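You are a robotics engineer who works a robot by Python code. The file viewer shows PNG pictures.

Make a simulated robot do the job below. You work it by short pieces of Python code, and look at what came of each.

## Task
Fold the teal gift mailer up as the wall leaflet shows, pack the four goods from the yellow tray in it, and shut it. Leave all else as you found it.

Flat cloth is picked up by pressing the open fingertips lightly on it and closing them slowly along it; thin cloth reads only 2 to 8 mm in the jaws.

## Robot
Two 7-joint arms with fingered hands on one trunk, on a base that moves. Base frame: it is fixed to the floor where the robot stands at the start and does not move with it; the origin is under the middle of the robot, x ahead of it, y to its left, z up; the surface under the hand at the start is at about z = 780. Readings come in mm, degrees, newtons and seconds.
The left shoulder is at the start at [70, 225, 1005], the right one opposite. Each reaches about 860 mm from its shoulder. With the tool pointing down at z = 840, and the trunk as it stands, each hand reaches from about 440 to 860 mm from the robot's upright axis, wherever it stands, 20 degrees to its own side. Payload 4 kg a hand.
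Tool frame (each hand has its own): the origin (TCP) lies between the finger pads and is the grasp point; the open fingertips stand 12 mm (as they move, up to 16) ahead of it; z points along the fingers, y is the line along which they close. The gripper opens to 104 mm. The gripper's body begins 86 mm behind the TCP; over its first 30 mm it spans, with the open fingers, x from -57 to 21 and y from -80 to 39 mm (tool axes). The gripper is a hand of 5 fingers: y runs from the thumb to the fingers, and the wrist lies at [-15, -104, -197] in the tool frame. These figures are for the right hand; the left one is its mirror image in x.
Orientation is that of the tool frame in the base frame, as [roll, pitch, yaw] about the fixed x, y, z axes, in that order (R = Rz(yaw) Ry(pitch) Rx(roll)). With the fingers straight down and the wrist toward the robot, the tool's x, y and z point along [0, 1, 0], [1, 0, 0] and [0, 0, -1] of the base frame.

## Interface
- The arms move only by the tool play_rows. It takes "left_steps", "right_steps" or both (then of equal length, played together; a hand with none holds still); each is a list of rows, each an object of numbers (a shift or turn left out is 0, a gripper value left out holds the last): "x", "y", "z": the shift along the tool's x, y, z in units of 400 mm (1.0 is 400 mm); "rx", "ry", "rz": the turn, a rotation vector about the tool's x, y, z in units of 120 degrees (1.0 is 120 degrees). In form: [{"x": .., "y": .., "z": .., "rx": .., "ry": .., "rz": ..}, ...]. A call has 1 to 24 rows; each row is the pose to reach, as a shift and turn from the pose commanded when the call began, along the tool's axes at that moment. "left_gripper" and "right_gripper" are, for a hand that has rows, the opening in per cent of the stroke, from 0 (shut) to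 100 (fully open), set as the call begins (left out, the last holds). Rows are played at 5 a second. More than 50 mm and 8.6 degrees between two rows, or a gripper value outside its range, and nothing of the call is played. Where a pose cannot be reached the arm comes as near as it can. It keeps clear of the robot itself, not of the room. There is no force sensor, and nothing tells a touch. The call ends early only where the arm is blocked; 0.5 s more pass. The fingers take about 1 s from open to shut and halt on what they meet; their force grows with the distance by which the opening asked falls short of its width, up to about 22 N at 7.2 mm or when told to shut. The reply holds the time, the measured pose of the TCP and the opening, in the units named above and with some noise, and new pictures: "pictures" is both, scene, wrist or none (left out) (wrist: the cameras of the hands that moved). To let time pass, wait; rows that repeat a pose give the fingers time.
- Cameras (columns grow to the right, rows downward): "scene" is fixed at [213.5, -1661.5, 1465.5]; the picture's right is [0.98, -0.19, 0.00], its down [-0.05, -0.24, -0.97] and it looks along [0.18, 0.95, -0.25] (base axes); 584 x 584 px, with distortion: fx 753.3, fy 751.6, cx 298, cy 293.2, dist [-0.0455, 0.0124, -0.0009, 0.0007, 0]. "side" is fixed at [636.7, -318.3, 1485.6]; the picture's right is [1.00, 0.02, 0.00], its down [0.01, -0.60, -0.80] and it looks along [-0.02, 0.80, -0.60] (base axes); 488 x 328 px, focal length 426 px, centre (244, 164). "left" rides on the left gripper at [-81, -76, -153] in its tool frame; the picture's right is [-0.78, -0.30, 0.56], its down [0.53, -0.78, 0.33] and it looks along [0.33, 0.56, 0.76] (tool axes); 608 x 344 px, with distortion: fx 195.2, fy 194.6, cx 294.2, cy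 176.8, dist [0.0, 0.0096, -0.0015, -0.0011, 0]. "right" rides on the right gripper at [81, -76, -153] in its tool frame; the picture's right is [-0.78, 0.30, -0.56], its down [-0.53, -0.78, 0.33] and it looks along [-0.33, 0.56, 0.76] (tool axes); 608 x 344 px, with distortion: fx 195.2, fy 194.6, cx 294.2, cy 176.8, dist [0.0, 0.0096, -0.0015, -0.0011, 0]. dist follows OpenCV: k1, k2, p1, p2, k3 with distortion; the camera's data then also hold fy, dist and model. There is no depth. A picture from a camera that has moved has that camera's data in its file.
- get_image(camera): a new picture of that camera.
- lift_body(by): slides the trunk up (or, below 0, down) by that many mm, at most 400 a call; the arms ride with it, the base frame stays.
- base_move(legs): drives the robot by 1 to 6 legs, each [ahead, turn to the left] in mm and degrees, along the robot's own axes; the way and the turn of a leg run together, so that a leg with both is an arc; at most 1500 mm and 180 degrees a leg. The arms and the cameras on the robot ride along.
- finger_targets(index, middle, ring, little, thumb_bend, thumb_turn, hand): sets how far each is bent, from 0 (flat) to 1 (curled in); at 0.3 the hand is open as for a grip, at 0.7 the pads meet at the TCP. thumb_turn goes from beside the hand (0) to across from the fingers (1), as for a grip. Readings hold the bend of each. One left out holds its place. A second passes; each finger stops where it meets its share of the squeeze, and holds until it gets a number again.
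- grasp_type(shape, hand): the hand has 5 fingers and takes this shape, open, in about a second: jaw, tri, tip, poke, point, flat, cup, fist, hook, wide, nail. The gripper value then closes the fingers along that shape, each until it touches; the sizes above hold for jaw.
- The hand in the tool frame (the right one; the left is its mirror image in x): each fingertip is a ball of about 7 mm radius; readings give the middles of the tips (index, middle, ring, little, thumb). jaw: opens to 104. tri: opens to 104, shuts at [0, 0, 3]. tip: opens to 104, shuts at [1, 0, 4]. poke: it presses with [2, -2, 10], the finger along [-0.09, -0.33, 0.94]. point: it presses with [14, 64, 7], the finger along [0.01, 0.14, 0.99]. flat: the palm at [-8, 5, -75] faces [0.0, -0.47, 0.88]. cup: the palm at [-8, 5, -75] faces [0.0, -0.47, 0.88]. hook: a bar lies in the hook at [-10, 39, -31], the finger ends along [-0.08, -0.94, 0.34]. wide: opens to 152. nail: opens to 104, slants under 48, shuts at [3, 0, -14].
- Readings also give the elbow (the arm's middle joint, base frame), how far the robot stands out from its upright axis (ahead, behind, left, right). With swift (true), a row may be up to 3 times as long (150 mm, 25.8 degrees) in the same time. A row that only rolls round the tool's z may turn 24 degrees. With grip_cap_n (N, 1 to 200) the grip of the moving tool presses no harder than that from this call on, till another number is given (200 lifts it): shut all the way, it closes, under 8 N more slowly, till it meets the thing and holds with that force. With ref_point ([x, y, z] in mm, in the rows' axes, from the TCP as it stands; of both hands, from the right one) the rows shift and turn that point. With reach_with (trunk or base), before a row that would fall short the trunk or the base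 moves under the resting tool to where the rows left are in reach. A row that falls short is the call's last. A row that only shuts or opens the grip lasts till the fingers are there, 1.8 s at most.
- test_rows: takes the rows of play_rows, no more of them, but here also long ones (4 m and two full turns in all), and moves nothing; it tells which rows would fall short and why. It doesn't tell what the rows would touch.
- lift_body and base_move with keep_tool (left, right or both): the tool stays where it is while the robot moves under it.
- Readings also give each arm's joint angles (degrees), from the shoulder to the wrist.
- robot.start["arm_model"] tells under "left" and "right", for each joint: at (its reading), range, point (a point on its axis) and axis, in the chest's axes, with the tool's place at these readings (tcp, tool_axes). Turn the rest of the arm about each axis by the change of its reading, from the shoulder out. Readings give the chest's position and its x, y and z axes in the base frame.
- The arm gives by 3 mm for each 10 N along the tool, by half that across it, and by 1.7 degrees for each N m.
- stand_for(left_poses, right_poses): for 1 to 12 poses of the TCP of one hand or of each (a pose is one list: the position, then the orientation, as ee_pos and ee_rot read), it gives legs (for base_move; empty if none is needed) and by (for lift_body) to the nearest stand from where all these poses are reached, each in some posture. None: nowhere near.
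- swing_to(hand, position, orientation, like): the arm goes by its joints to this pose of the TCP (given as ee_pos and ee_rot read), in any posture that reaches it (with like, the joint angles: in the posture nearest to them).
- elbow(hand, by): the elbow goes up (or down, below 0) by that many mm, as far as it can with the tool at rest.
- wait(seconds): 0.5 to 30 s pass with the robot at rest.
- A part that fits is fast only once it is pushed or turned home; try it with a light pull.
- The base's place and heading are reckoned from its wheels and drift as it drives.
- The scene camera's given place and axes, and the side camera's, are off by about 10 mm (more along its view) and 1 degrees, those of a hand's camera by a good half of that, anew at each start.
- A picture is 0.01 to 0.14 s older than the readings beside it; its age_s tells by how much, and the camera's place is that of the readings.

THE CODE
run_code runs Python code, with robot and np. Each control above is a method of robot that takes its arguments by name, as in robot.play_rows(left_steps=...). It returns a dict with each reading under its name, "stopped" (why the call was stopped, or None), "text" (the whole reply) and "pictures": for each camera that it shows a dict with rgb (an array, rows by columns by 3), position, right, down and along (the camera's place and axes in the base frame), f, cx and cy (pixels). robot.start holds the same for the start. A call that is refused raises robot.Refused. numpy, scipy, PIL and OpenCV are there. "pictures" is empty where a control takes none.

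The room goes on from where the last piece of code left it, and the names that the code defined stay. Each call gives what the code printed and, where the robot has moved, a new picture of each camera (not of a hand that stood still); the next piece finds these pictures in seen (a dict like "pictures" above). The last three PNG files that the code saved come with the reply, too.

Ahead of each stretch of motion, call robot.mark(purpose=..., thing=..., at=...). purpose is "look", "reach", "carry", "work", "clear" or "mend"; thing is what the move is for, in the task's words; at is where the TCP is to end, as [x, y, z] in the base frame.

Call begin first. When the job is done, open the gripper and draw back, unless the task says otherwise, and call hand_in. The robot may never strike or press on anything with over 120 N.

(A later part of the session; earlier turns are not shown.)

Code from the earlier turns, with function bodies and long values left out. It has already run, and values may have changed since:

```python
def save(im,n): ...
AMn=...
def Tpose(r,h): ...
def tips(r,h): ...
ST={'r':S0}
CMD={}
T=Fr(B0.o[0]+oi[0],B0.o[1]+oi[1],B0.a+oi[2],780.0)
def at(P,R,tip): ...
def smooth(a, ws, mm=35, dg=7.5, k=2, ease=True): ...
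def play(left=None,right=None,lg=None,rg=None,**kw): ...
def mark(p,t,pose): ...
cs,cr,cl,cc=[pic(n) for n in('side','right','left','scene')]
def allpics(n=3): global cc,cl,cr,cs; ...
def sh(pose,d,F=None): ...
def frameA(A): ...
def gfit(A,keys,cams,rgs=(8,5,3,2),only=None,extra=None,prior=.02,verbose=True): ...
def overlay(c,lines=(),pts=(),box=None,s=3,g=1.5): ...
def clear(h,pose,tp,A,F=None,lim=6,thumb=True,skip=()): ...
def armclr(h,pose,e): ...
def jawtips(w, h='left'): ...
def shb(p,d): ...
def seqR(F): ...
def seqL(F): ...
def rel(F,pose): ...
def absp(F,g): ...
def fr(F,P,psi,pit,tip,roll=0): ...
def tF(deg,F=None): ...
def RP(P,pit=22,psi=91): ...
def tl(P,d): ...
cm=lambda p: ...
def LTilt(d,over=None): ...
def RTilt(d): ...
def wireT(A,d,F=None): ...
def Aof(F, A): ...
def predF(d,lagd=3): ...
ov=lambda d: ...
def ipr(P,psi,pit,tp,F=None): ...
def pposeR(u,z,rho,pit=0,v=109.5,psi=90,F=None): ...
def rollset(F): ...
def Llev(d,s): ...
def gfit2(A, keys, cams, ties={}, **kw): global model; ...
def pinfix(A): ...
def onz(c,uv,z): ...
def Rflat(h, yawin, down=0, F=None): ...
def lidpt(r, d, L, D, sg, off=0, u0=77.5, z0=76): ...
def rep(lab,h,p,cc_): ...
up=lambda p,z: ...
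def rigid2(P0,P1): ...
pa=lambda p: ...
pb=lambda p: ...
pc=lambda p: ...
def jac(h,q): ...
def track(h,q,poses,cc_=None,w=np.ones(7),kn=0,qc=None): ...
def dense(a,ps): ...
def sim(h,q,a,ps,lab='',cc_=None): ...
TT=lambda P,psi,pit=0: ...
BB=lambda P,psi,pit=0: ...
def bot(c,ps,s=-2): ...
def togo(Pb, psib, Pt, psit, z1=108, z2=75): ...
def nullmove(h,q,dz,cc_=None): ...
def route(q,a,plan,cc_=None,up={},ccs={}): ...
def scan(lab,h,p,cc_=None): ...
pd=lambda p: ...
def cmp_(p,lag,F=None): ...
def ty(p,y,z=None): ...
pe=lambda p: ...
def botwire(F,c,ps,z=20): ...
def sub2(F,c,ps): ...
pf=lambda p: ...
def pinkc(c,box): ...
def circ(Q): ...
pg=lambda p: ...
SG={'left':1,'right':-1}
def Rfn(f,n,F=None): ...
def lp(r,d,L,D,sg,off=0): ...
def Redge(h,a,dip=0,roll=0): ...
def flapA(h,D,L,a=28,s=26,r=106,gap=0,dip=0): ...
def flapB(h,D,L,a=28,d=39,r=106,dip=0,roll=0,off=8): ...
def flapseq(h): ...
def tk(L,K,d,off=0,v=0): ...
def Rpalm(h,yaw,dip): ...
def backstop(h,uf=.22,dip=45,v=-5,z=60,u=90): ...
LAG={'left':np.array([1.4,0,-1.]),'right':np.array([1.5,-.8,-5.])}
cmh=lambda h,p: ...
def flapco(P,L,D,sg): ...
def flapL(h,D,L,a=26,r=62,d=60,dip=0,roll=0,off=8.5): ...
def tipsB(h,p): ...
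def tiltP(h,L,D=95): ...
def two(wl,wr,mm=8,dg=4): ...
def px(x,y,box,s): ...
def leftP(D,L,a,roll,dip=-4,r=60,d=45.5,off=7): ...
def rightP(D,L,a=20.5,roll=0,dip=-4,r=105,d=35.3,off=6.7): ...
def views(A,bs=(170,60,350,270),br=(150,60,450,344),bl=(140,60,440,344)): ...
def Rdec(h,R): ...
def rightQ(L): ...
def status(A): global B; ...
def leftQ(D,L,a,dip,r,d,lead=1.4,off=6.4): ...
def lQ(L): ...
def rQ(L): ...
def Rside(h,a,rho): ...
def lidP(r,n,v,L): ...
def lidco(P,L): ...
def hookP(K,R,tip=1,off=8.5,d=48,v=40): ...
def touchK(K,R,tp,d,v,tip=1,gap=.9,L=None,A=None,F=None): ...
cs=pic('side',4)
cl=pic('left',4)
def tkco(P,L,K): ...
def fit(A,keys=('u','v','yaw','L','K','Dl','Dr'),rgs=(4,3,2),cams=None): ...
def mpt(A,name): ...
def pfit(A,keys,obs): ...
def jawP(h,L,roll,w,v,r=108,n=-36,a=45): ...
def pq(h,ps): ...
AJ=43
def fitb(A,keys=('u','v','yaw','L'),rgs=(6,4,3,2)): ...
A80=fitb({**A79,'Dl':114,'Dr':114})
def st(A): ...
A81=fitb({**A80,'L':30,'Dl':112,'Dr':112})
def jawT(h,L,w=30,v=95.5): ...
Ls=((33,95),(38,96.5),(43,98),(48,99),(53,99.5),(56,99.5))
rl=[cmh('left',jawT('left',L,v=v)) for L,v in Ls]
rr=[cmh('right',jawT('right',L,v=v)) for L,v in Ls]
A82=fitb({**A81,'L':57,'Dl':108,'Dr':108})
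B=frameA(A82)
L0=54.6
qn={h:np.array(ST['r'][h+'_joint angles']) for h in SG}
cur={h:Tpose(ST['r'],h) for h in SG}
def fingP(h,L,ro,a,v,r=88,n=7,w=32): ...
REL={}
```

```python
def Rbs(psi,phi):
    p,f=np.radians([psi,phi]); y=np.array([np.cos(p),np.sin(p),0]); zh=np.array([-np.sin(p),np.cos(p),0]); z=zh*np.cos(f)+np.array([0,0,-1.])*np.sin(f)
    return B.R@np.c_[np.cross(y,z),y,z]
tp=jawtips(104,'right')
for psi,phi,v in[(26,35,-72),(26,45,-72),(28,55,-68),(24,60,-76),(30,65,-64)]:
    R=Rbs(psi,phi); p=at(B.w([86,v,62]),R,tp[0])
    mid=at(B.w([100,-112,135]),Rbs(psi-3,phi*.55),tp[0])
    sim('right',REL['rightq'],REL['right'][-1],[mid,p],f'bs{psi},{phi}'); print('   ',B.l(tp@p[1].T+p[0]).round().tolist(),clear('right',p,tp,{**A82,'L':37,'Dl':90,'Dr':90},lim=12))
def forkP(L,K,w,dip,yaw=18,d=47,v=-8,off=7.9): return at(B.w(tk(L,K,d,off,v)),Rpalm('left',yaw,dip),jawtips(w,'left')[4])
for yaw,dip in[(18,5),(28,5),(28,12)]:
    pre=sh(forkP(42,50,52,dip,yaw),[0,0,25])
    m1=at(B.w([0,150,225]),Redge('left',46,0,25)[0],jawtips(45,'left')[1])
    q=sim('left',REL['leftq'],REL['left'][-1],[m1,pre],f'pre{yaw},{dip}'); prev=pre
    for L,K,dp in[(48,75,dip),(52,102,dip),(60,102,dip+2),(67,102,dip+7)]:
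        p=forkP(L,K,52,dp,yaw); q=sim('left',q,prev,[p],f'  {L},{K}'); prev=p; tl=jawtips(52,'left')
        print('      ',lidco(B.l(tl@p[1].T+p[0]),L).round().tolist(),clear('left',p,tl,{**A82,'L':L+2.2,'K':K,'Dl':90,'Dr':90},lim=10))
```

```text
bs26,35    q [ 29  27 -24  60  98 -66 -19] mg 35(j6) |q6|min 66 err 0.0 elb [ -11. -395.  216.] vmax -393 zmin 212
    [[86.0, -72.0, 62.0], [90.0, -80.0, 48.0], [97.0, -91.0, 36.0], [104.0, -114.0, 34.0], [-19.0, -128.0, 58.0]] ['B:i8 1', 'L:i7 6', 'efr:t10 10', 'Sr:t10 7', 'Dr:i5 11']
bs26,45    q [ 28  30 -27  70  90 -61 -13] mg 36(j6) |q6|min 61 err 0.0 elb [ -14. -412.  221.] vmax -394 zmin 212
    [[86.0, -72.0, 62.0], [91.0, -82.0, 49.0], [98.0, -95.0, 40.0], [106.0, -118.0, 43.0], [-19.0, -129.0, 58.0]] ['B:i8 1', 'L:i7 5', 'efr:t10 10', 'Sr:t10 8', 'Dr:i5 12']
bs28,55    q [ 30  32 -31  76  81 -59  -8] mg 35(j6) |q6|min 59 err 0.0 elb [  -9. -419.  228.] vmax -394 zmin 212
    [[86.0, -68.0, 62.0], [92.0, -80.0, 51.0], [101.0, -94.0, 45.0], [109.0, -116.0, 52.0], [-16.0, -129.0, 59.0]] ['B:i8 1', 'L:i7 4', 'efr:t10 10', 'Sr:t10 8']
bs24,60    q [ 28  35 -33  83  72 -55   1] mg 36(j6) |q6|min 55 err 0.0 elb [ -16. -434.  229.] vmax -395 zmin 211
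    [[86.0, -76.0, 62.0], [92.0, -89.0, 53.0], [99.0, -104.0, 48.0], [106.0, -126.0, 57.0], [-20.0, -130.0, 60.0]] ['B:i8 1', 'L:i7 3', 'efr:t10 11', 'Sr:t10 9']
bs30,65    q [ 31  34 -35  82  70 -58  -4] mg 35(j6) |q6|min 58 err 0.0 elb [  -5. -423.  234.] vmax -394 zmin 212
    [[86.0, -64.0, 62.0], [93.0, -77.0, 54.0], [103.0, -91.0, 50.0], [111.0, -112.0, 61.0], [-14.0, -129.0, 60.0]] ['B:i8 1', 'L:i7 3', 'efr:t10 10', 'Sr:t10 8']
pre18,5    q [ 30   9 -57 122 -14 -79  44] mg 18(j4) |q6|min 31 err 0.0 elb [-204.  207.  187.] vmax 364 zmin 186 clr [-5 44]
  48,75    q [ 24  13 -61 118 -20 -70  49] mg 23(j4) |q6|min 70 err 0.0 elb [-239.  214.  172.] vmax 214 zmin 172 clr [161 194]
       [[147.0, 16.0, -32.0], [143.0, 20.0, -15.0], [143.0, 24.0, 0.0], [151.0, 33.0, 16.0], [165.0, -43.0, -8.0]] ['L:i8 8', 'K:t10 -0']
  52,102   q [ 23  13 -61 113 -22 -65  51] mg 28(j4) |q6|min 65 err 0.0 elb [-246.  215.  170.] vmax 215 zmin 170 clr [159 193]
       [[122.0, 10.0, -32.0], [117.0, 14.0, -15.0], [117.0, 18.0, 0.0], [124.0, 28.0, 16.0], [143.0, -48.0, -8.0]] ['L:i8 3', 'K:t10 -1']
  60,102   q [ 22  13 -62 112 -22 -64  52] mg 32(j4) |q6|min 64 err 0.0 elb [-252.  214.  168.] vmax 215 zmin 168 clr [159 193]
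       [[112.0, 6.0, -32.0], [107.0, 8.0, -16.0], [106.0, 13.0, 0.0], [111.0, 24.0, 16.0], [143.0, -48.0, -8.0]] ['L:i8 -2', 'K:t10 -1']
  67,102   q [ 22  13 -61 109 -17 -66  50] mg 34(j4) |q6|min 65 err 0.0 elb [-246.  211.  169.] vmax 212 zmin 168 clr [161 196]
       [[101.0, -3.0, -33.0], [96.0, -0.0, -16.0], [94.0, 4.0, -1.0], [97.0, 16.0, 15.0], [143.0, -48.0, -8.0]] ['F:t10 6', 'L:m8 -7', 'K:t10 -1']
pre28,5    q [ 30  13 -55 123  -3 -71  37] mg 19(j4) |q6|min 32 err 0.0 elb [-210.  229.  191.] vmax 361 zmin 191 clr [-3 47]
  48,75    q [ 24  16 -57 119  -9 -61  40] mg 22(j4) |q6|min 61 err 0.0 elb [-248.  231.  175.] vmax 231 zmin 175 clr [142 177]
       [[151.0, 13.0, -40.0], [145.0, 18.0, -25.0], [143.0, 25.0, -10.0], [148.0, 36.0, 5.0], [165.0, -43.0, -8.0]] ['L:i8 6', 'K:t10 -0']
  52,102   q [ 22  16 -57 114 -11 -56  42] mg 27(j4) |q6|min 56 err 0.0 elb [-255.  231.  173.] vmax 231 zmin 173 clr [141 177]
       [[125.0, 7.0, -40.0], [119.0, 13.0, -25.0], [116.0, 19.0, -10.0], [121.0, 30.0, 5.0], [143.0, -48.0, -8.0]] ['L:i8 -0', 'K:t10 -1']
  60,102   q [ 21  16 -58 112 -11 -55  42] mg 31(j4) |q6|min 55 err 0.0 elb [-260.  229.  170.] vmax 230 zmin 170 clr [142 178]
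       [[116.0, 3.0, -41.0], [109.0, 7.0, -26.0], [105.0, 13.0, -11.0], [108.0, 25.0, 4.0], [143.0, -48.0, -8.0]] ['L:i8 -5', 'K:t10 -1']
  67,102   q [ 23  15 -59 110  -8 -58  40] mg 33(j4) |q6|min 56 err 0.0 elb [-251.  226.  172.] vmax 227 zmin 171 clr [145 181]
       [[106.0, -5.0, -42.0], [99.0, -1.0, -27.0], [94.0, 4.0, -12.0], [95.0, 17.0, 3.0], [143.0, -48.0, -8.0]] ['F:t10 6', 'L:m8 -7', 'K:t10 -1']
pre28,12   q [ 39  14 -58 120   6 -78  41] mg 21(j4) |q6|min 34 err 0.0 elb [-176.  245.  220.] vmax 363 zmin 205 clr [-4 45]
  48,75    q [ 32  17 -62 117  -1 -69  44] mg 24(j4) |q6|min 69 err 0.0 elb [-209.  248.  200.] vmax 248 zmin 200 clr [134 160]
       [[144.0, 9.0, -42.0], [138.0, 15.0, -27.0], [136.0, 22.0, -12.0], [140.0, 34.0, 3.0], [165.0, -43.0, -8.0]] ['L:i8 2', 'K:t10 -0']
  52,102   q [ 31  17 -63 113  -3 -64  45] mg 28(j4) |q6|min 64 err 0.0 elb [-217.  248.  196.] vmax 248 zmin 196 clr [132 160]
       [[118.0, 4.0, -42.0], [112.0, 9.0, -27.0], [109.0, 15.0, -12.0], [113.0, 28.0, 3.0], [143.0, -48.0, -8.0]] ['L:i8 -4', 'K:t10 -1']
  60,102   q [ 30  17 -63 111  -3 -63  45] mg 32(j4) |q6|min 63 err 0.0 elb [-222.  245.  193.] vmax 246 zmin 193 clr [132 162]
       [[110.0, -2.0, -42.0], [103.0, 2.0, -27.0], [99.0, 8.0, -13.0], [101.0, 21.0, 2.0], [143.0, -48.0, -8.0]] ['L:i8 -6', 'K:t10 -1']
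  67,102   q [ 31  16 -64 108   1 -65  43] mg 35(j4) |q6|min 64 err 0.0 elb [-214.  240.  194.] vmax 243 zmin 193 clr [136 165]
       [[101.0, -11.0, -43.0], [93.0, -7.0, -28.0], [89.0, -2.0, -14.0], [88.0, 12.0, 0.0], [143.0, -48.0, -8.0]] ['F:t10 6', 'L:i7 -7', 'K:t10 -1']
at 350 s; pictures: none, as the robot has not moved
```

```python
def evalp(h,q,a,ps):
    D=dense(a,ps); o=track(h,q,D); lo,hi=AMn[h]['rng'].T
    Q=np.array([x[0] for x in o]); E=T.l(np.array([x[1] for x in o])); mg=np.minimum(Q-lo,hi-Q).min()
    clr=min(armclr(h,p,x[1])[0] for p,x in zip(D,o)); return mg,np.abs(Q[:,5]).min(),clr,Q[-1],np.abs(np.diff(Q,axis=0)).sum()
pre=sh(forkP(34,50,52,0,20),[0,0,16]); tl=jawtips(45,'left')
print(B.l(tl@pre[1].T+pre[0]).round().tolist())
st0=REL['left'][2]; q0=track('left',qn['left'],dense(cur['left'],REL['left'][:3]))[-1][0]
rng=np.random.default_rng(0); res=[]
for i in range(70):
    p1=[rng.uniform(35,90),rng.uniform(118,135),rng.uniform(195,235)]; r1=(rng.uniform(36,56),rng.uniform(-20,-4),rng.uniform(0,25))
    p2=[rng.uniform(25,85),rng.uniform(30,80),rng.uniform(245,265)]; r2=(rng.uniform(28,48),rng.uniform(-14,0),rng.uniform(35,70))
    ps=[at(B.w(p1),Redge('left',*r1)[0],tl[1]),at(B.w(p2),Redge('left',*r2)[0],tl[1]),pre]
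    mg,q6,clr,qe,tr_=evalp('left',q0,st0,ps)
    res.append((min(clr,45)+min(q6,25)*1.5+min(mg,20)-tr_/25,mg,q6,clr,tr_,p1,r1,p2,r2))
res.sort(key=lambda x:-x[0])
for x in res[:8]: print(np.round(x[:5]).tolist(),[np.round(y).tolist() for y in x[5:]])
```

```text
[[-2.0, -31.0, 260.0], [3.0, -15.0, 260.0], [7.0, 0.0, 263.0], [7.0, 16.0, 274.0], [-46.0, -9.0, 227.0]]
[86.0, 20.0, 28.0, 47.0, 420.0] [[36.0, 126.0, 202.0], [55.0, -6.0, 24.0], [61.0, 56.0, 262.0], [41.0, -11.0, 68.0]]
[85.0, 22.0, 27.0, 53.0, 438.0] [[69.0, 125.0, 235.0], [56.0, -9.0, 16.0], [66.0, 49.0, 248.0], [42.0, -7.0, 46.0]]
[85.0, 22.0, 27.0, 58.0, 438.0] [[81.0, 125.0, 234.0], [55.0, -12.0, 19.0], [80.0, 54.0, 262.0], [42.0, -10.0, 62.0]]
[85.0, 21.0, 29.0, 61.0, 441.0] [[76.0, 119.0, 212.0], [44.0, -17.0, 23.0], [31.0, 30.0, 251.0], [48.0, -10.0, 64.0]]
[85.0, 20.0, 25.0, 54.0, 444.0] [[57.0, 133.0, 197.0], [52.0, -13.0, 21.0], [26.0, 48.0, 247.0], [41.0, -10.0, 60.0]]
[84.0, 23.0, 28.0, 50.0, 456.0] [[80.0, 128.0, 207.0], [44.0, -7.0, 16.0], [83.0, 48.0, 256.0], [40.0, -2.0, 40.0]]
[84.0, 22.0, 27.0, 57.0, 458.0] [[62.0, 133.0, 232.0], [43.0, -11.0, 8.0], [61.0, 47.0, 253.0], [46.0, -11.0, 57.0]]
[84.0, 22.0, 32.0, 44.0, 439.0] [[45.0, 128.0, 233.0], [50.0, -4.0, 14.0], [84.0, 72.0, 261.0], [46.0, -5.0, 47.0]]
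at 350 s; pictures: none, as the robot has not moved
```

```python
wl=[cmh('left',p) for p in REL['left'][:3]]; wr=[cmh('right',p) for p in REL['right'][:3]]
rl,rr=two(wl,wr,mm=12,dg=5.5); print(len(rl))
mark('clear','dust flaps and lid of the mailer',wl[-1])
r=play(rl,rr)
allpics()
best=[]
for Lg in(32,40,48,56): A=fitb({**A82,'L':Lg,'Dl':89,'Dr':89},keys=('L',),rgs=(6,4,3,2))
save(overlay(cs,[],[],(170,90,340,290),5,1.6),'a.png'); save(overlay(cr,[],[],(140,100,420,344),3.4,2),'b.png'); save(overlay(cl,[],[],(180,100,460,344),3.4,1.5),'c.png')
```

```text
9
L=37.7±0.1 n [130, 22, 37] med 0.66
L=37.7±0.1 n [130, 22, 38] med 0.68
L=46.4±0.2 n [94, 10, 29] med 0.7
L=49.6±0.2 n [85, 8, 30] med 0.68
at 352 s; pictures: scene, right, left, side, a.png, b.png, c.png
```

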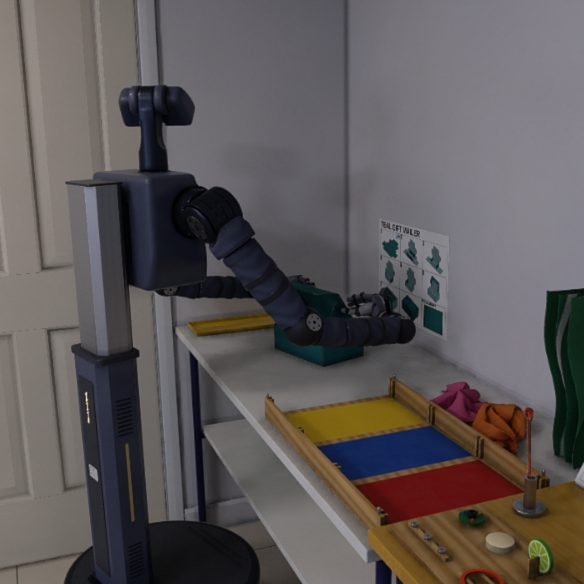

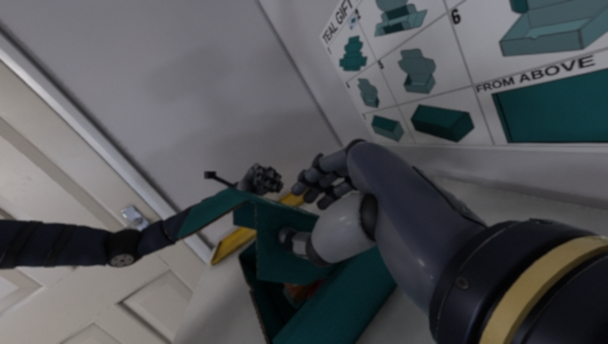

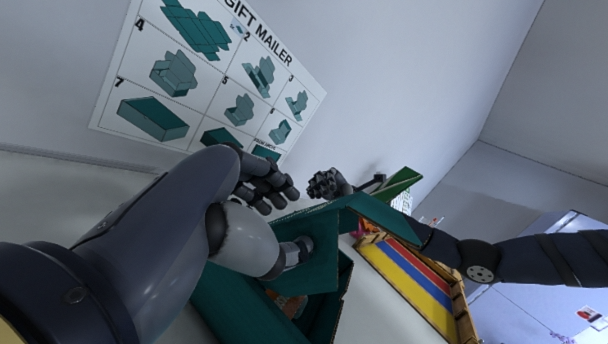

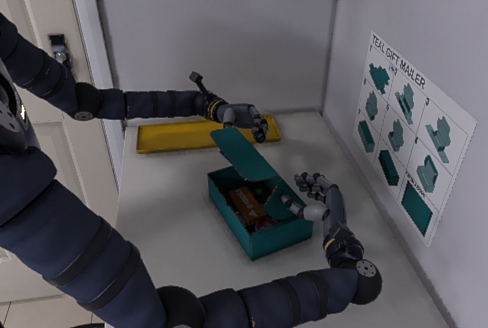

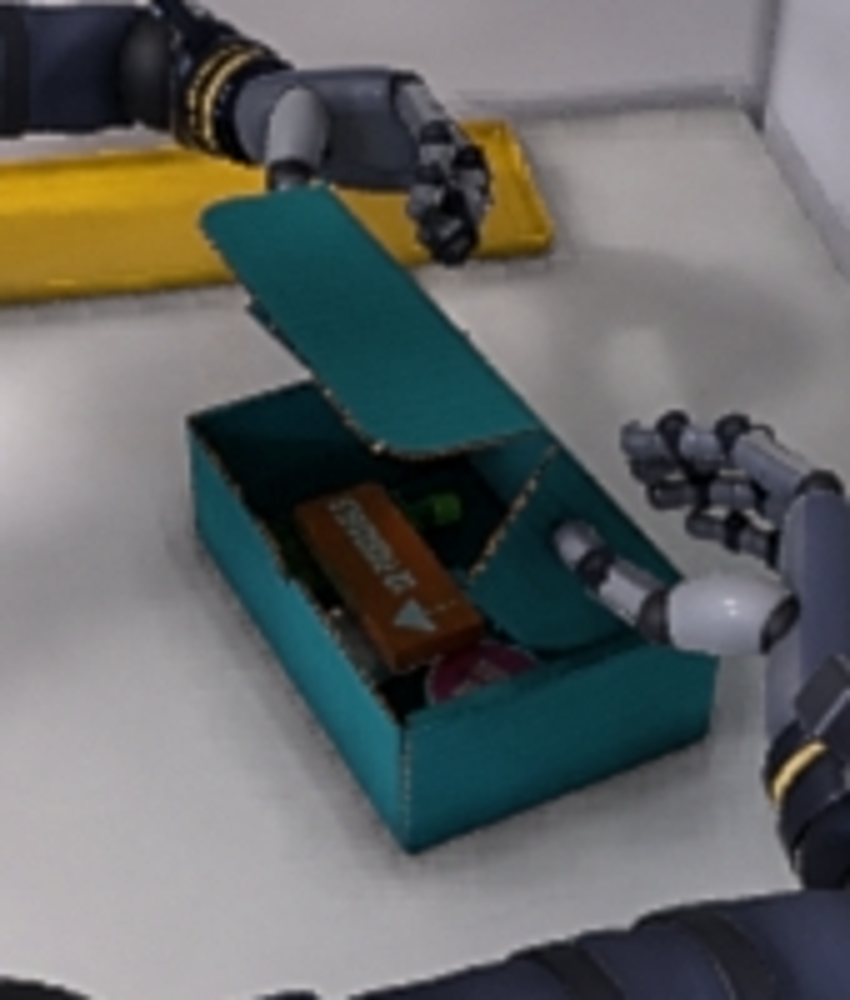

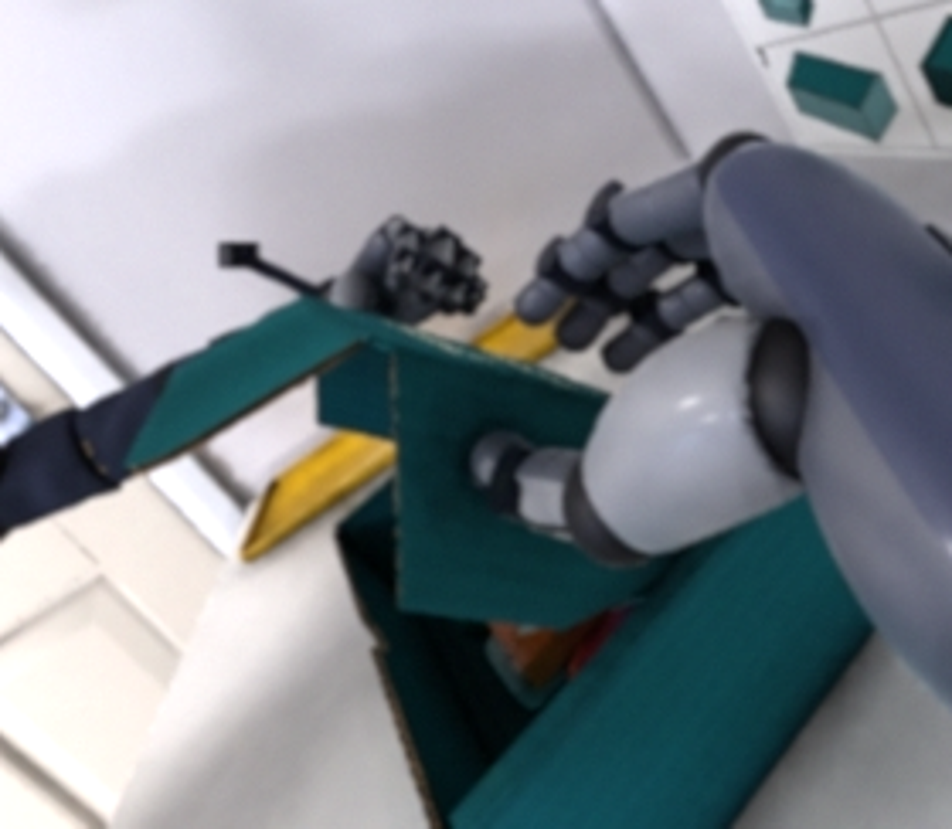

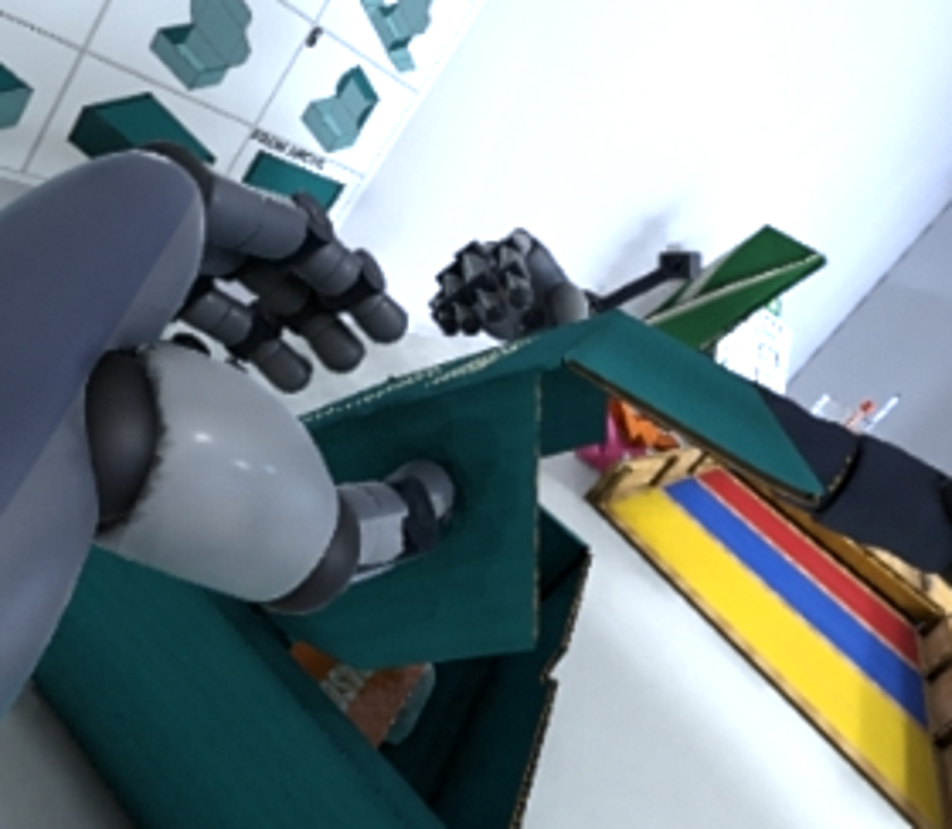

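```python
A83=fitb({**A82,'L':37.7,'Dl':88,'Dr':88},keys=('u','v','yaw','L','K'),rgs=(3,2,2)); st(A83)
views(A83,(170,90,340,290),(140,100,420,344),(180,100,460,344))
B=frameA(A83); Lr=A83['L']-2.2; Kr=A83['K']
qn={h:np.array(ST['r'][h+'_joint angles']) for h in SG}; cur={h:Tpose(ST['r'],h) for h in SG}
for h in SG: LAG[h]=cur[h][0]-CMD[h][0]
tl=jawtips(52,'left'); tp=jawtips(104,'right')
pre=sh(forkP(Lr,Kr,52,0,20,d=50),[0,0,14])
ps=[at(B.w([62,122,222]),Redge('left',54,-11,16)[0],tl[1]),at(B.w([58,49,256]),Redge('left',42,-9,56)[0],tl[1]),pre]
pl_=smooth(cur['left'],ps,mm=32,dg=7.6); sim('left',qn['left'],cur['left'],pl_,f'L{len(pl_)}')
print([clear('left',a,tl,A83,lim=14) for a in pl_])
bs=at(B.w([86.5,-72,60]),Rbs(27,42),tp[0])
ws=[at(B.w([78,-112,176]),Rside('right',59,14),tp[0]),at(B.w([108,-92,105]),Rbs(27,30),tp[0]),at(B.w([99,-76,64]),Rbs(27,41),tp[0]),bs]
pr_=smooth(cur['right'],ws,mm=22,dg=7); sim('right',qn['right'],cur['right'],pr_,f'R{len(pr_)}')
for i,a in enumerate(pr_): print(clear('right',a,jawtips(min(104,32+22*i),'right'),A83,lim=12))
```

```text
u=169.0±0.3 v=-0.4±0.3 yaw=16.6±0.1 L=37.8±0.2 K=43.6±0.7 n [133, 27, 51] med 0.45
left [[100.2, 23.5, 96.1], [83.5, 18.6, 96.1], [66.3, 17.0, 100.4], [51.7, 20.1, 109.8], [105.6, -22.2, 116.4]] 35.1 lag [ 0.4  0.3 -0.7]
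right [[100.6, 22.6, -92.9], [84.3, 18.2, -93.2], [67.3, 15.4, -95.2], [51.5, 17.6, -107.0], [106.7, -20.4, -112.9]] 35.0 lag [ 1.7 -0.4 -5. ]
L15        q [ 17   1 -46 122 -17 -68  26] mg 21(j4) |q6|min 27 err 0.0 elb [-249.  144.  154.] vmax 313 zmin 154 clr [50 76]
[['Dl:t10 13'], [], [], [], [], [], [], [], [], [], [], [], [], [], ['K:t10 14']]
R9         q [ 29  30 -27  66  93 -62 -16] mg 32(j6) |q6|min 62 err 0.0 elb [ -11. -409.  221.] vmax -382 zmin 205
['L:r8 8', 'Dr:r8 9']
[]
[]
[]
[]
[]
[]
['B:i8 8', 'L:i8 11']
['B:i8 2', 'L:i6 7', 'efr:t10 12', 'Sr:t10 9', 'Dr:i5 12']
at 352 s; pictures: a.png, b.png, c.png
```

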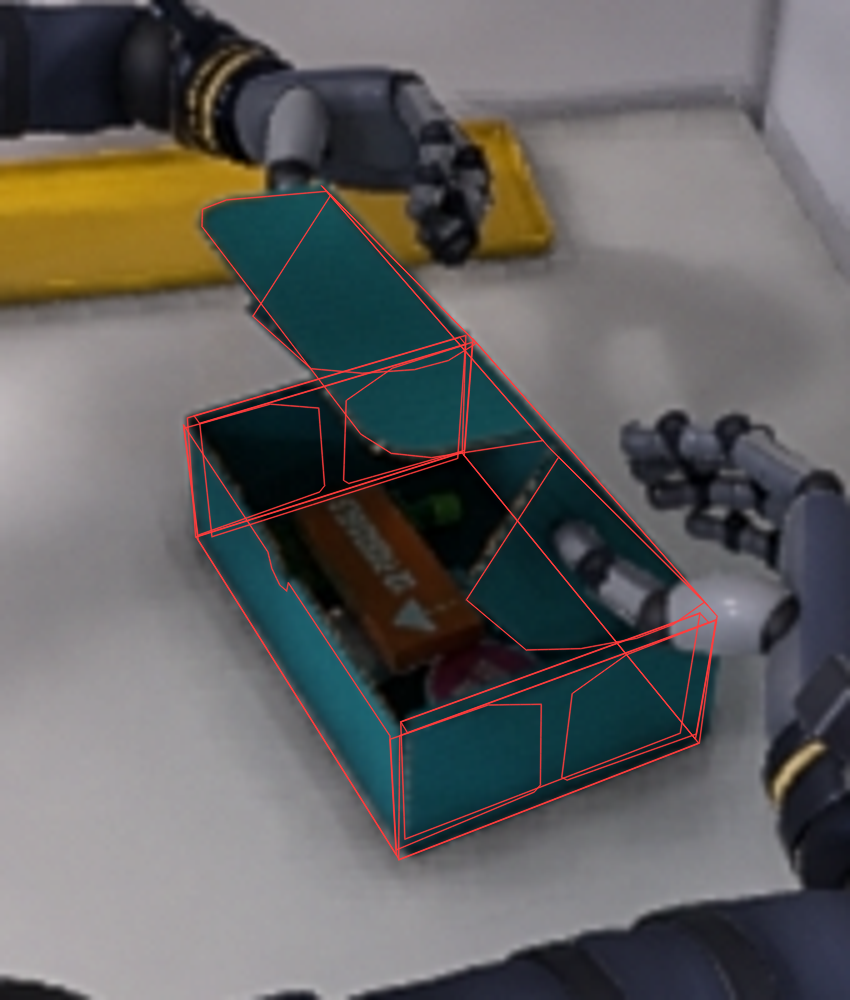

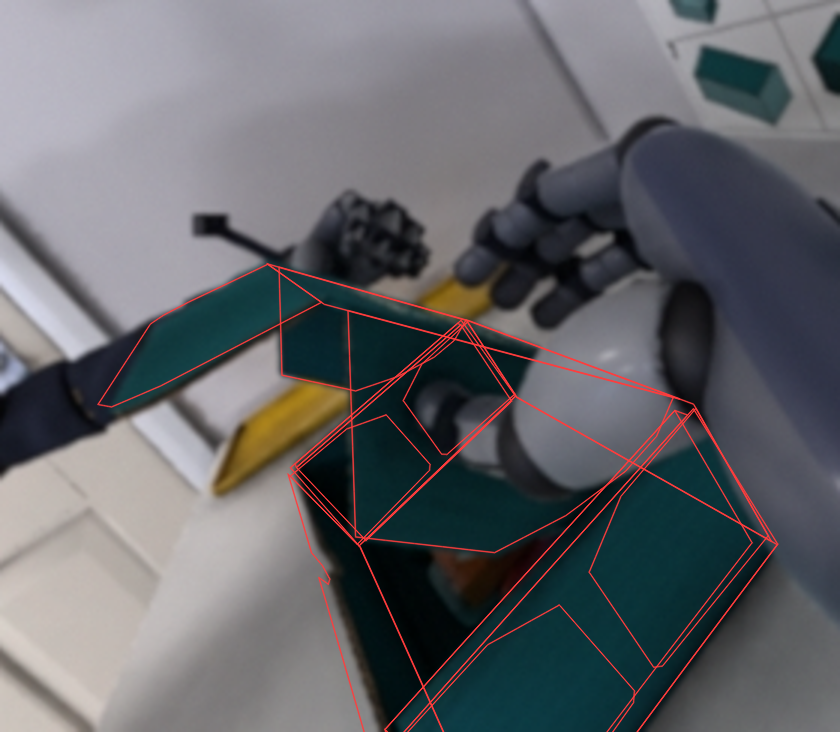

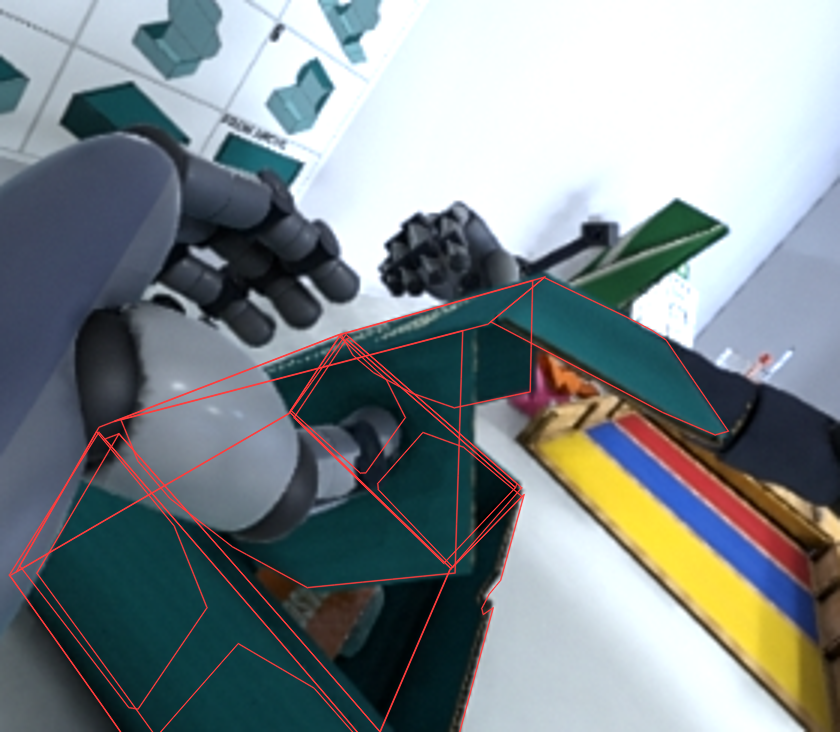

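```python
P=lambda x,y:(170+x/5,90+y/5)
obs=[(cs,'FRb',P(411,852)),(cs,'BRb',P(710,738)),(cs,'FLt',P(189,420)),(cs,'FLb',P(198,537)),(cs,'FRt',P(406,734))]
A=pfit(A83,['u','v','yaw'],obs)
A=gfit(A,['L','K'],[cs,cr,cl],rgs=(3,2,2),only=('K','Dl','Dr','L'),extra={'L':[0,2]})
A83=A; st(A83); views(A83,(170,90,340,290),(140,100,420,344),(180,100,460,344))
```

```text
{'u': np.float64(172.5), 'v': np.float64(-0.8), 'yaw': np.float64(17.4)} [[-0.4, 1.1], [-0.7, -0.1], [0.2, -0.5], [-0.0, -0.1], [1.0, -0.1]]
L=39.9±0.2 K=38.1±0.8 n [52, 19, 35] med 1.07
left [[100.4, 25.9, 96.9], [83.9, 20.3, 96.8], [66.7, 18.1, 101.0], [51.8, 20.8, 110.2], [107.2, -19.4, 117.8]] 35.1 lag [ 0.4  0.3 -0.7]
right [[102.5, 22.7, -92.0], [86.3, 17.7, -92.5], [69.5, 14.3, -94.5], [53.7, 15.7, -106.5], [110.4, -20.3, -111.5]] 35.0 lag [ 1.7 -0.4 -5. ]
at 352 s; pictures: a.png, b.png, c.png
```

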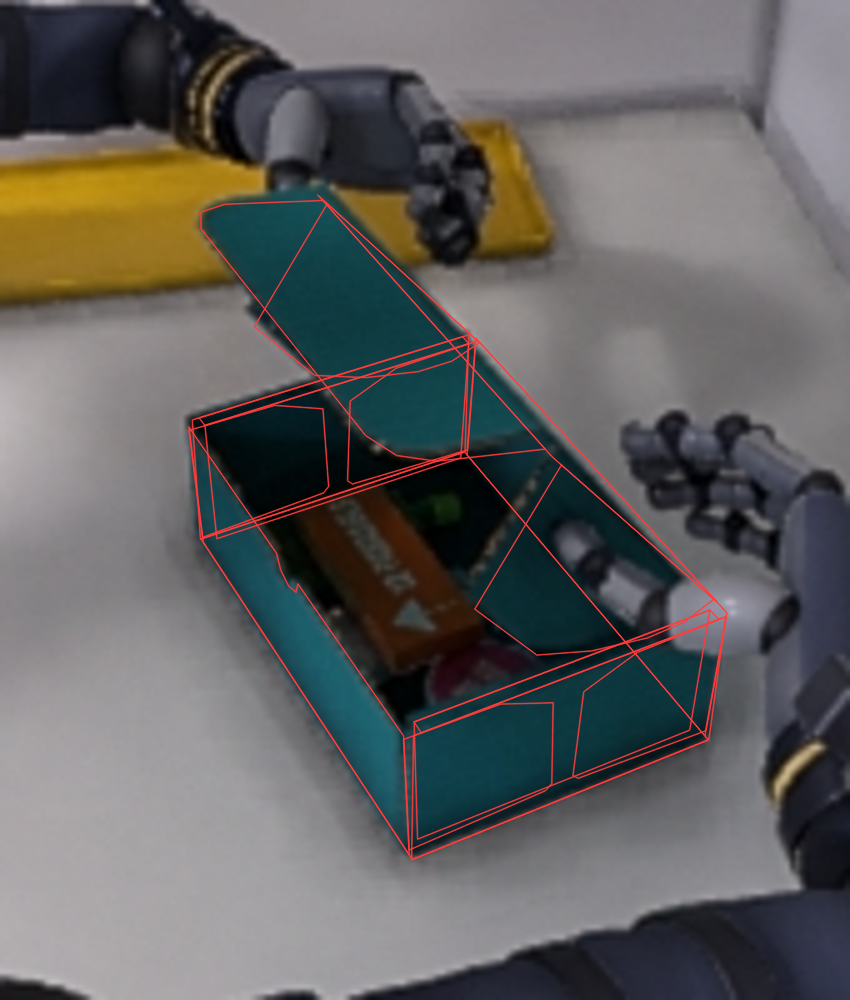

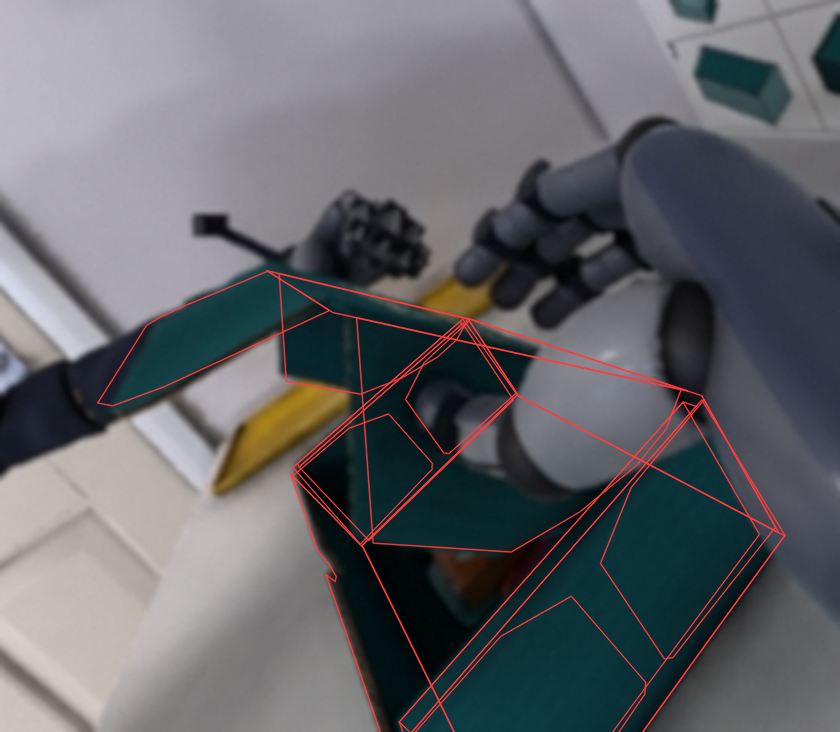

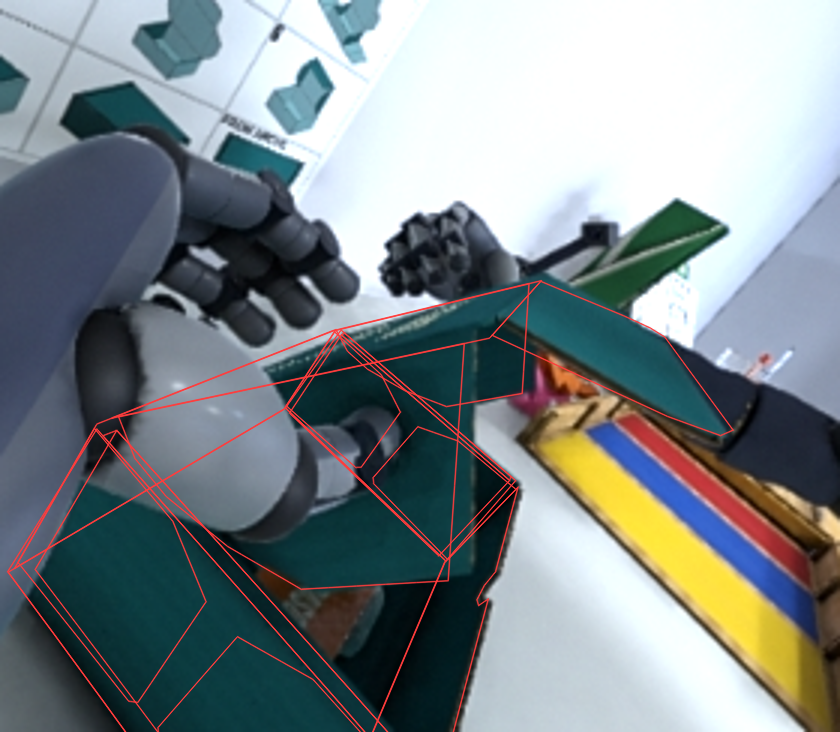

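```python
A=gfit({**A83,'B':91.5,'L':33.5,'K':47},['B','L','K'],[cs,cr,cl],rgs=(3,2,2),only=('K','Dl','Dr','L'),extra={'L':[0,2]})
A=fitb(A,keys=('u','v','yaw','B','L','K'),rgs=(2,2))
A83=A; views(A83,(170,90,340,290),(140,100,420,344),(180,100,460,344))
```

```text
B=92.1±0.3 L=32.2±0.5 K=46.2±0.7 n [53, 19, 43] med 0.56
u=170.9±0.2 v=-0.3±0.3 yaw=17.1±0.1 B=91.3±0.3 L=32.8±0.5 K=47.2±0.7 n [132, 23, 56] med 0.35
at 352 s; pictures: a.png, b.png, c.png
```

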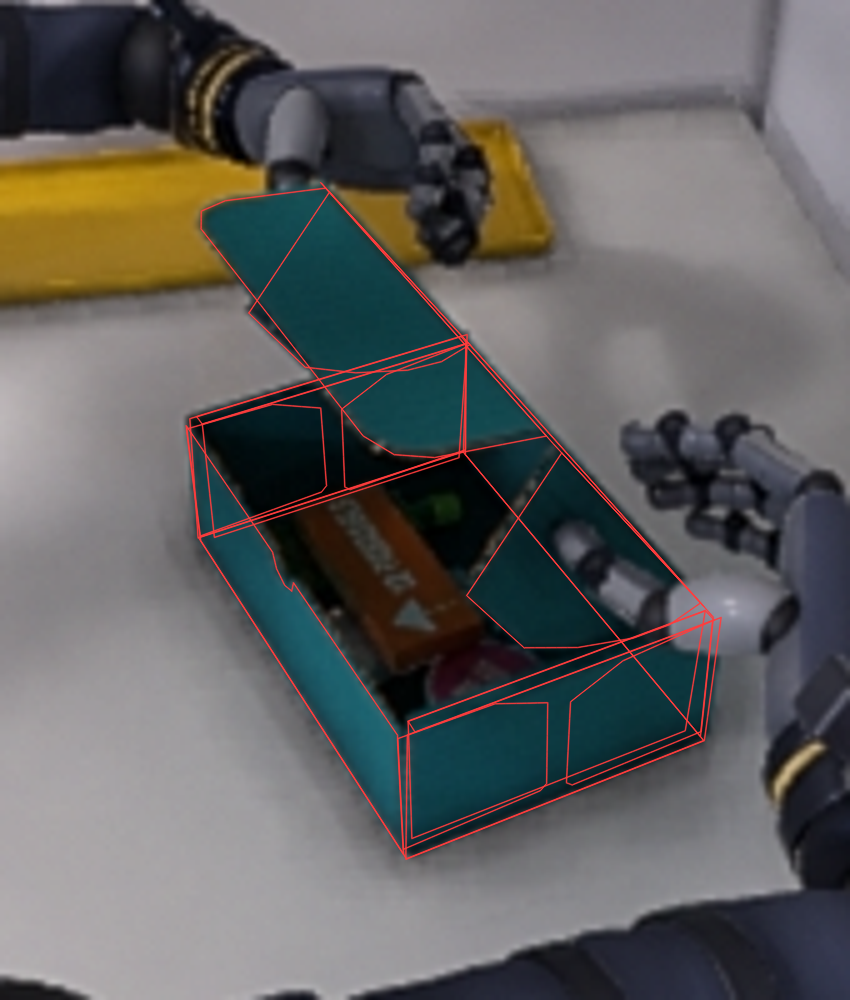

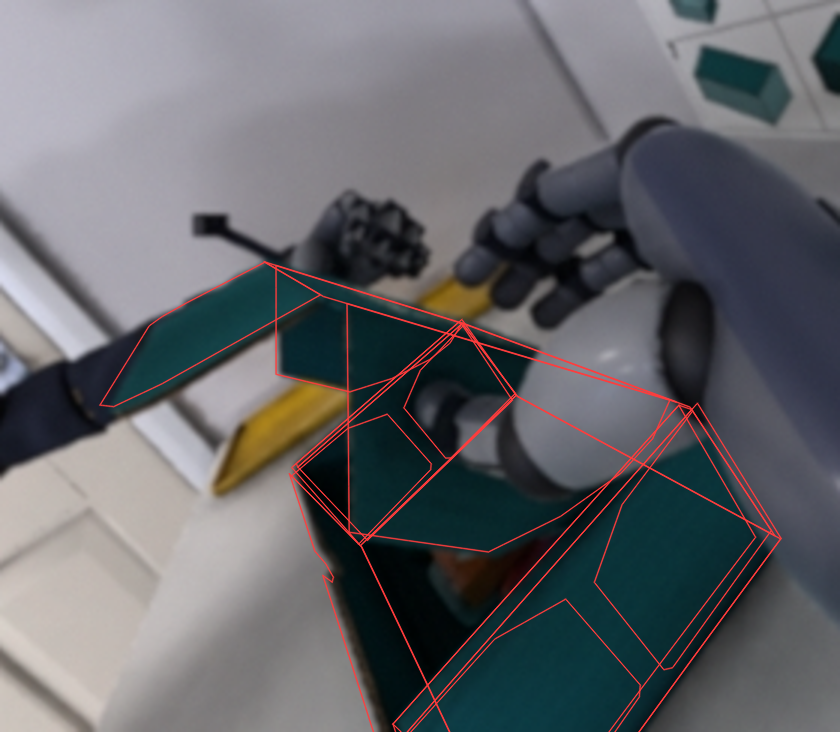

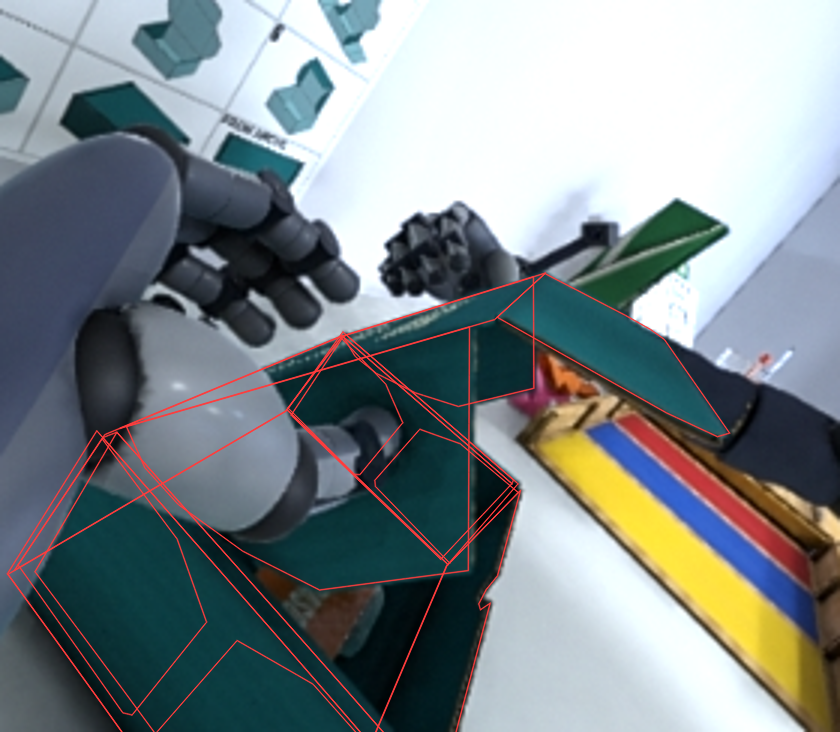

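```python
A83={**A83,'u':171.3,'yaw':17.2,'F':88.5}; B=frameA(A83); HU=73.; Lr=A83['L']+A83['B']-90; Kr=A83['K']
def forkP(L,K,w,dip,yaw=20,d=47,v=-5,off=7.9): return at(B.w(tk(L,K,d,off,v)),Rpalm('left',yaw,dip),jawtips(w,'left')[4])
pre=sh(forkP(Lr,Kr,52,0,d=52),[0,0,13])
ps=[at(B.w([62,122,222]),Redge('left',54,-11,16)[0],tl[1]),at(B.w([56,49,258]),Redge('left',42,-9,56)[0],tl[1]),pre]
pl_=smooth(cur['left'],ps,mm=32,dg=7.6); sim('left',qn['left'],cur['left'],pl_,f'L{len(pl_)}')
print([clear('left',a,tl,A83,lim=12) for a in pl_])
bs=at(B.w([84,-72,60]),Rbs(27,42),tp[0])
ws=[at(B.w([80,-114,178]),Rside('right',59,14),tp[0]),at(B.w([108,-94,105]),Rbs(27,30),tp[0]),at(B.w([98,-77,64]),Rbs(27,41),tp[0]),bs]
pr_=smooth(cur['right'],ws,mm=15,dg=5); sim('right',qn['right'],cur['right'],pr_,f'R{len(pr_)}')
print([clear('right',a,jawtips(min(104,32+20*i),'right'),A83,lim=10) for i,a in enumerate(pr_)])
mark('reach','tuck of the mailer',pre)
r=play([cmh('left',p) for p in pl_],[cmh('right',p) for p in pr_],lg=50,rg=100)
allpics()
A84=fitb(A83,keys=('u','v','yaw','B','L','K'),rgs=(3,2,2))
for h in SG: print(h,frameA(A84).l(tips(r,h)).round(1).tolist(),r[h+'_grip_width'],r[h+'_joint angles'],'lag',(B.R.T@(Tpose(r,h)[0]-CMD[h][0])).round(1))
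views(A84,(150,70,350,290),(130,60,450,344),(150,60,470,344))
```

```text
L15        q [ 16   1 -46 123 -18 -68  27] mg 21(j4) |q6|min 27 err 0.0 elb [-251.  143.  153.] vmax 315 zmin 153 clr [48 77]
[[], [], [], [], [], [], [], [], [], [], [], [], [], [], []]
R12        q [ 30  30 -27  65  94 -63 -17] mg 31(j6) |q6|min 63 err 0.0 elb [  -9. -407.  222.] vmax -380 zmin 205
[['L:r8 8', 'Dr:t10 8'], [], [], [], [], [], [], [], [], [], ['B:i8 8'], ['B:i8 3', 'L:i6 9', 'Sr:t10 9']]
u=170.6±0.2 v=-0.7±0.2 yaw=16.9±0.1 B=90.3±0.2 L=34.1±0.3 K=47.3±0.4 n [119, 37, 55] med 0.34
left [[-8.2, -31.3, 263.4], [-2.0, -15.2, 263.3], [1.1, 1.9, 266.7], [1.6, 16.6, 278.4], [-58.2, -6.3, 226.0]] 51.1 [23.8, 7.2, -52.3, 123.0, -17.1, -71.9, 36.7] lag [ 0.7 -1.1  0.9]
right [[82.3, -73.4, 58.9], [88.5, -81.6, 45.6], [96.0, -92.7, 35.7], [101.9, -117.1, 36.0], [-17.7, -131.0, 55.8]] 97.6 [30.1, 29.9, -27.5, 65.1, 94.4, -63.5, -16.7] lag [ 0.7 -0.5 -6.1]
at 357 s; pictures: scene, right, left, side, a.png, b.png, c.png
```

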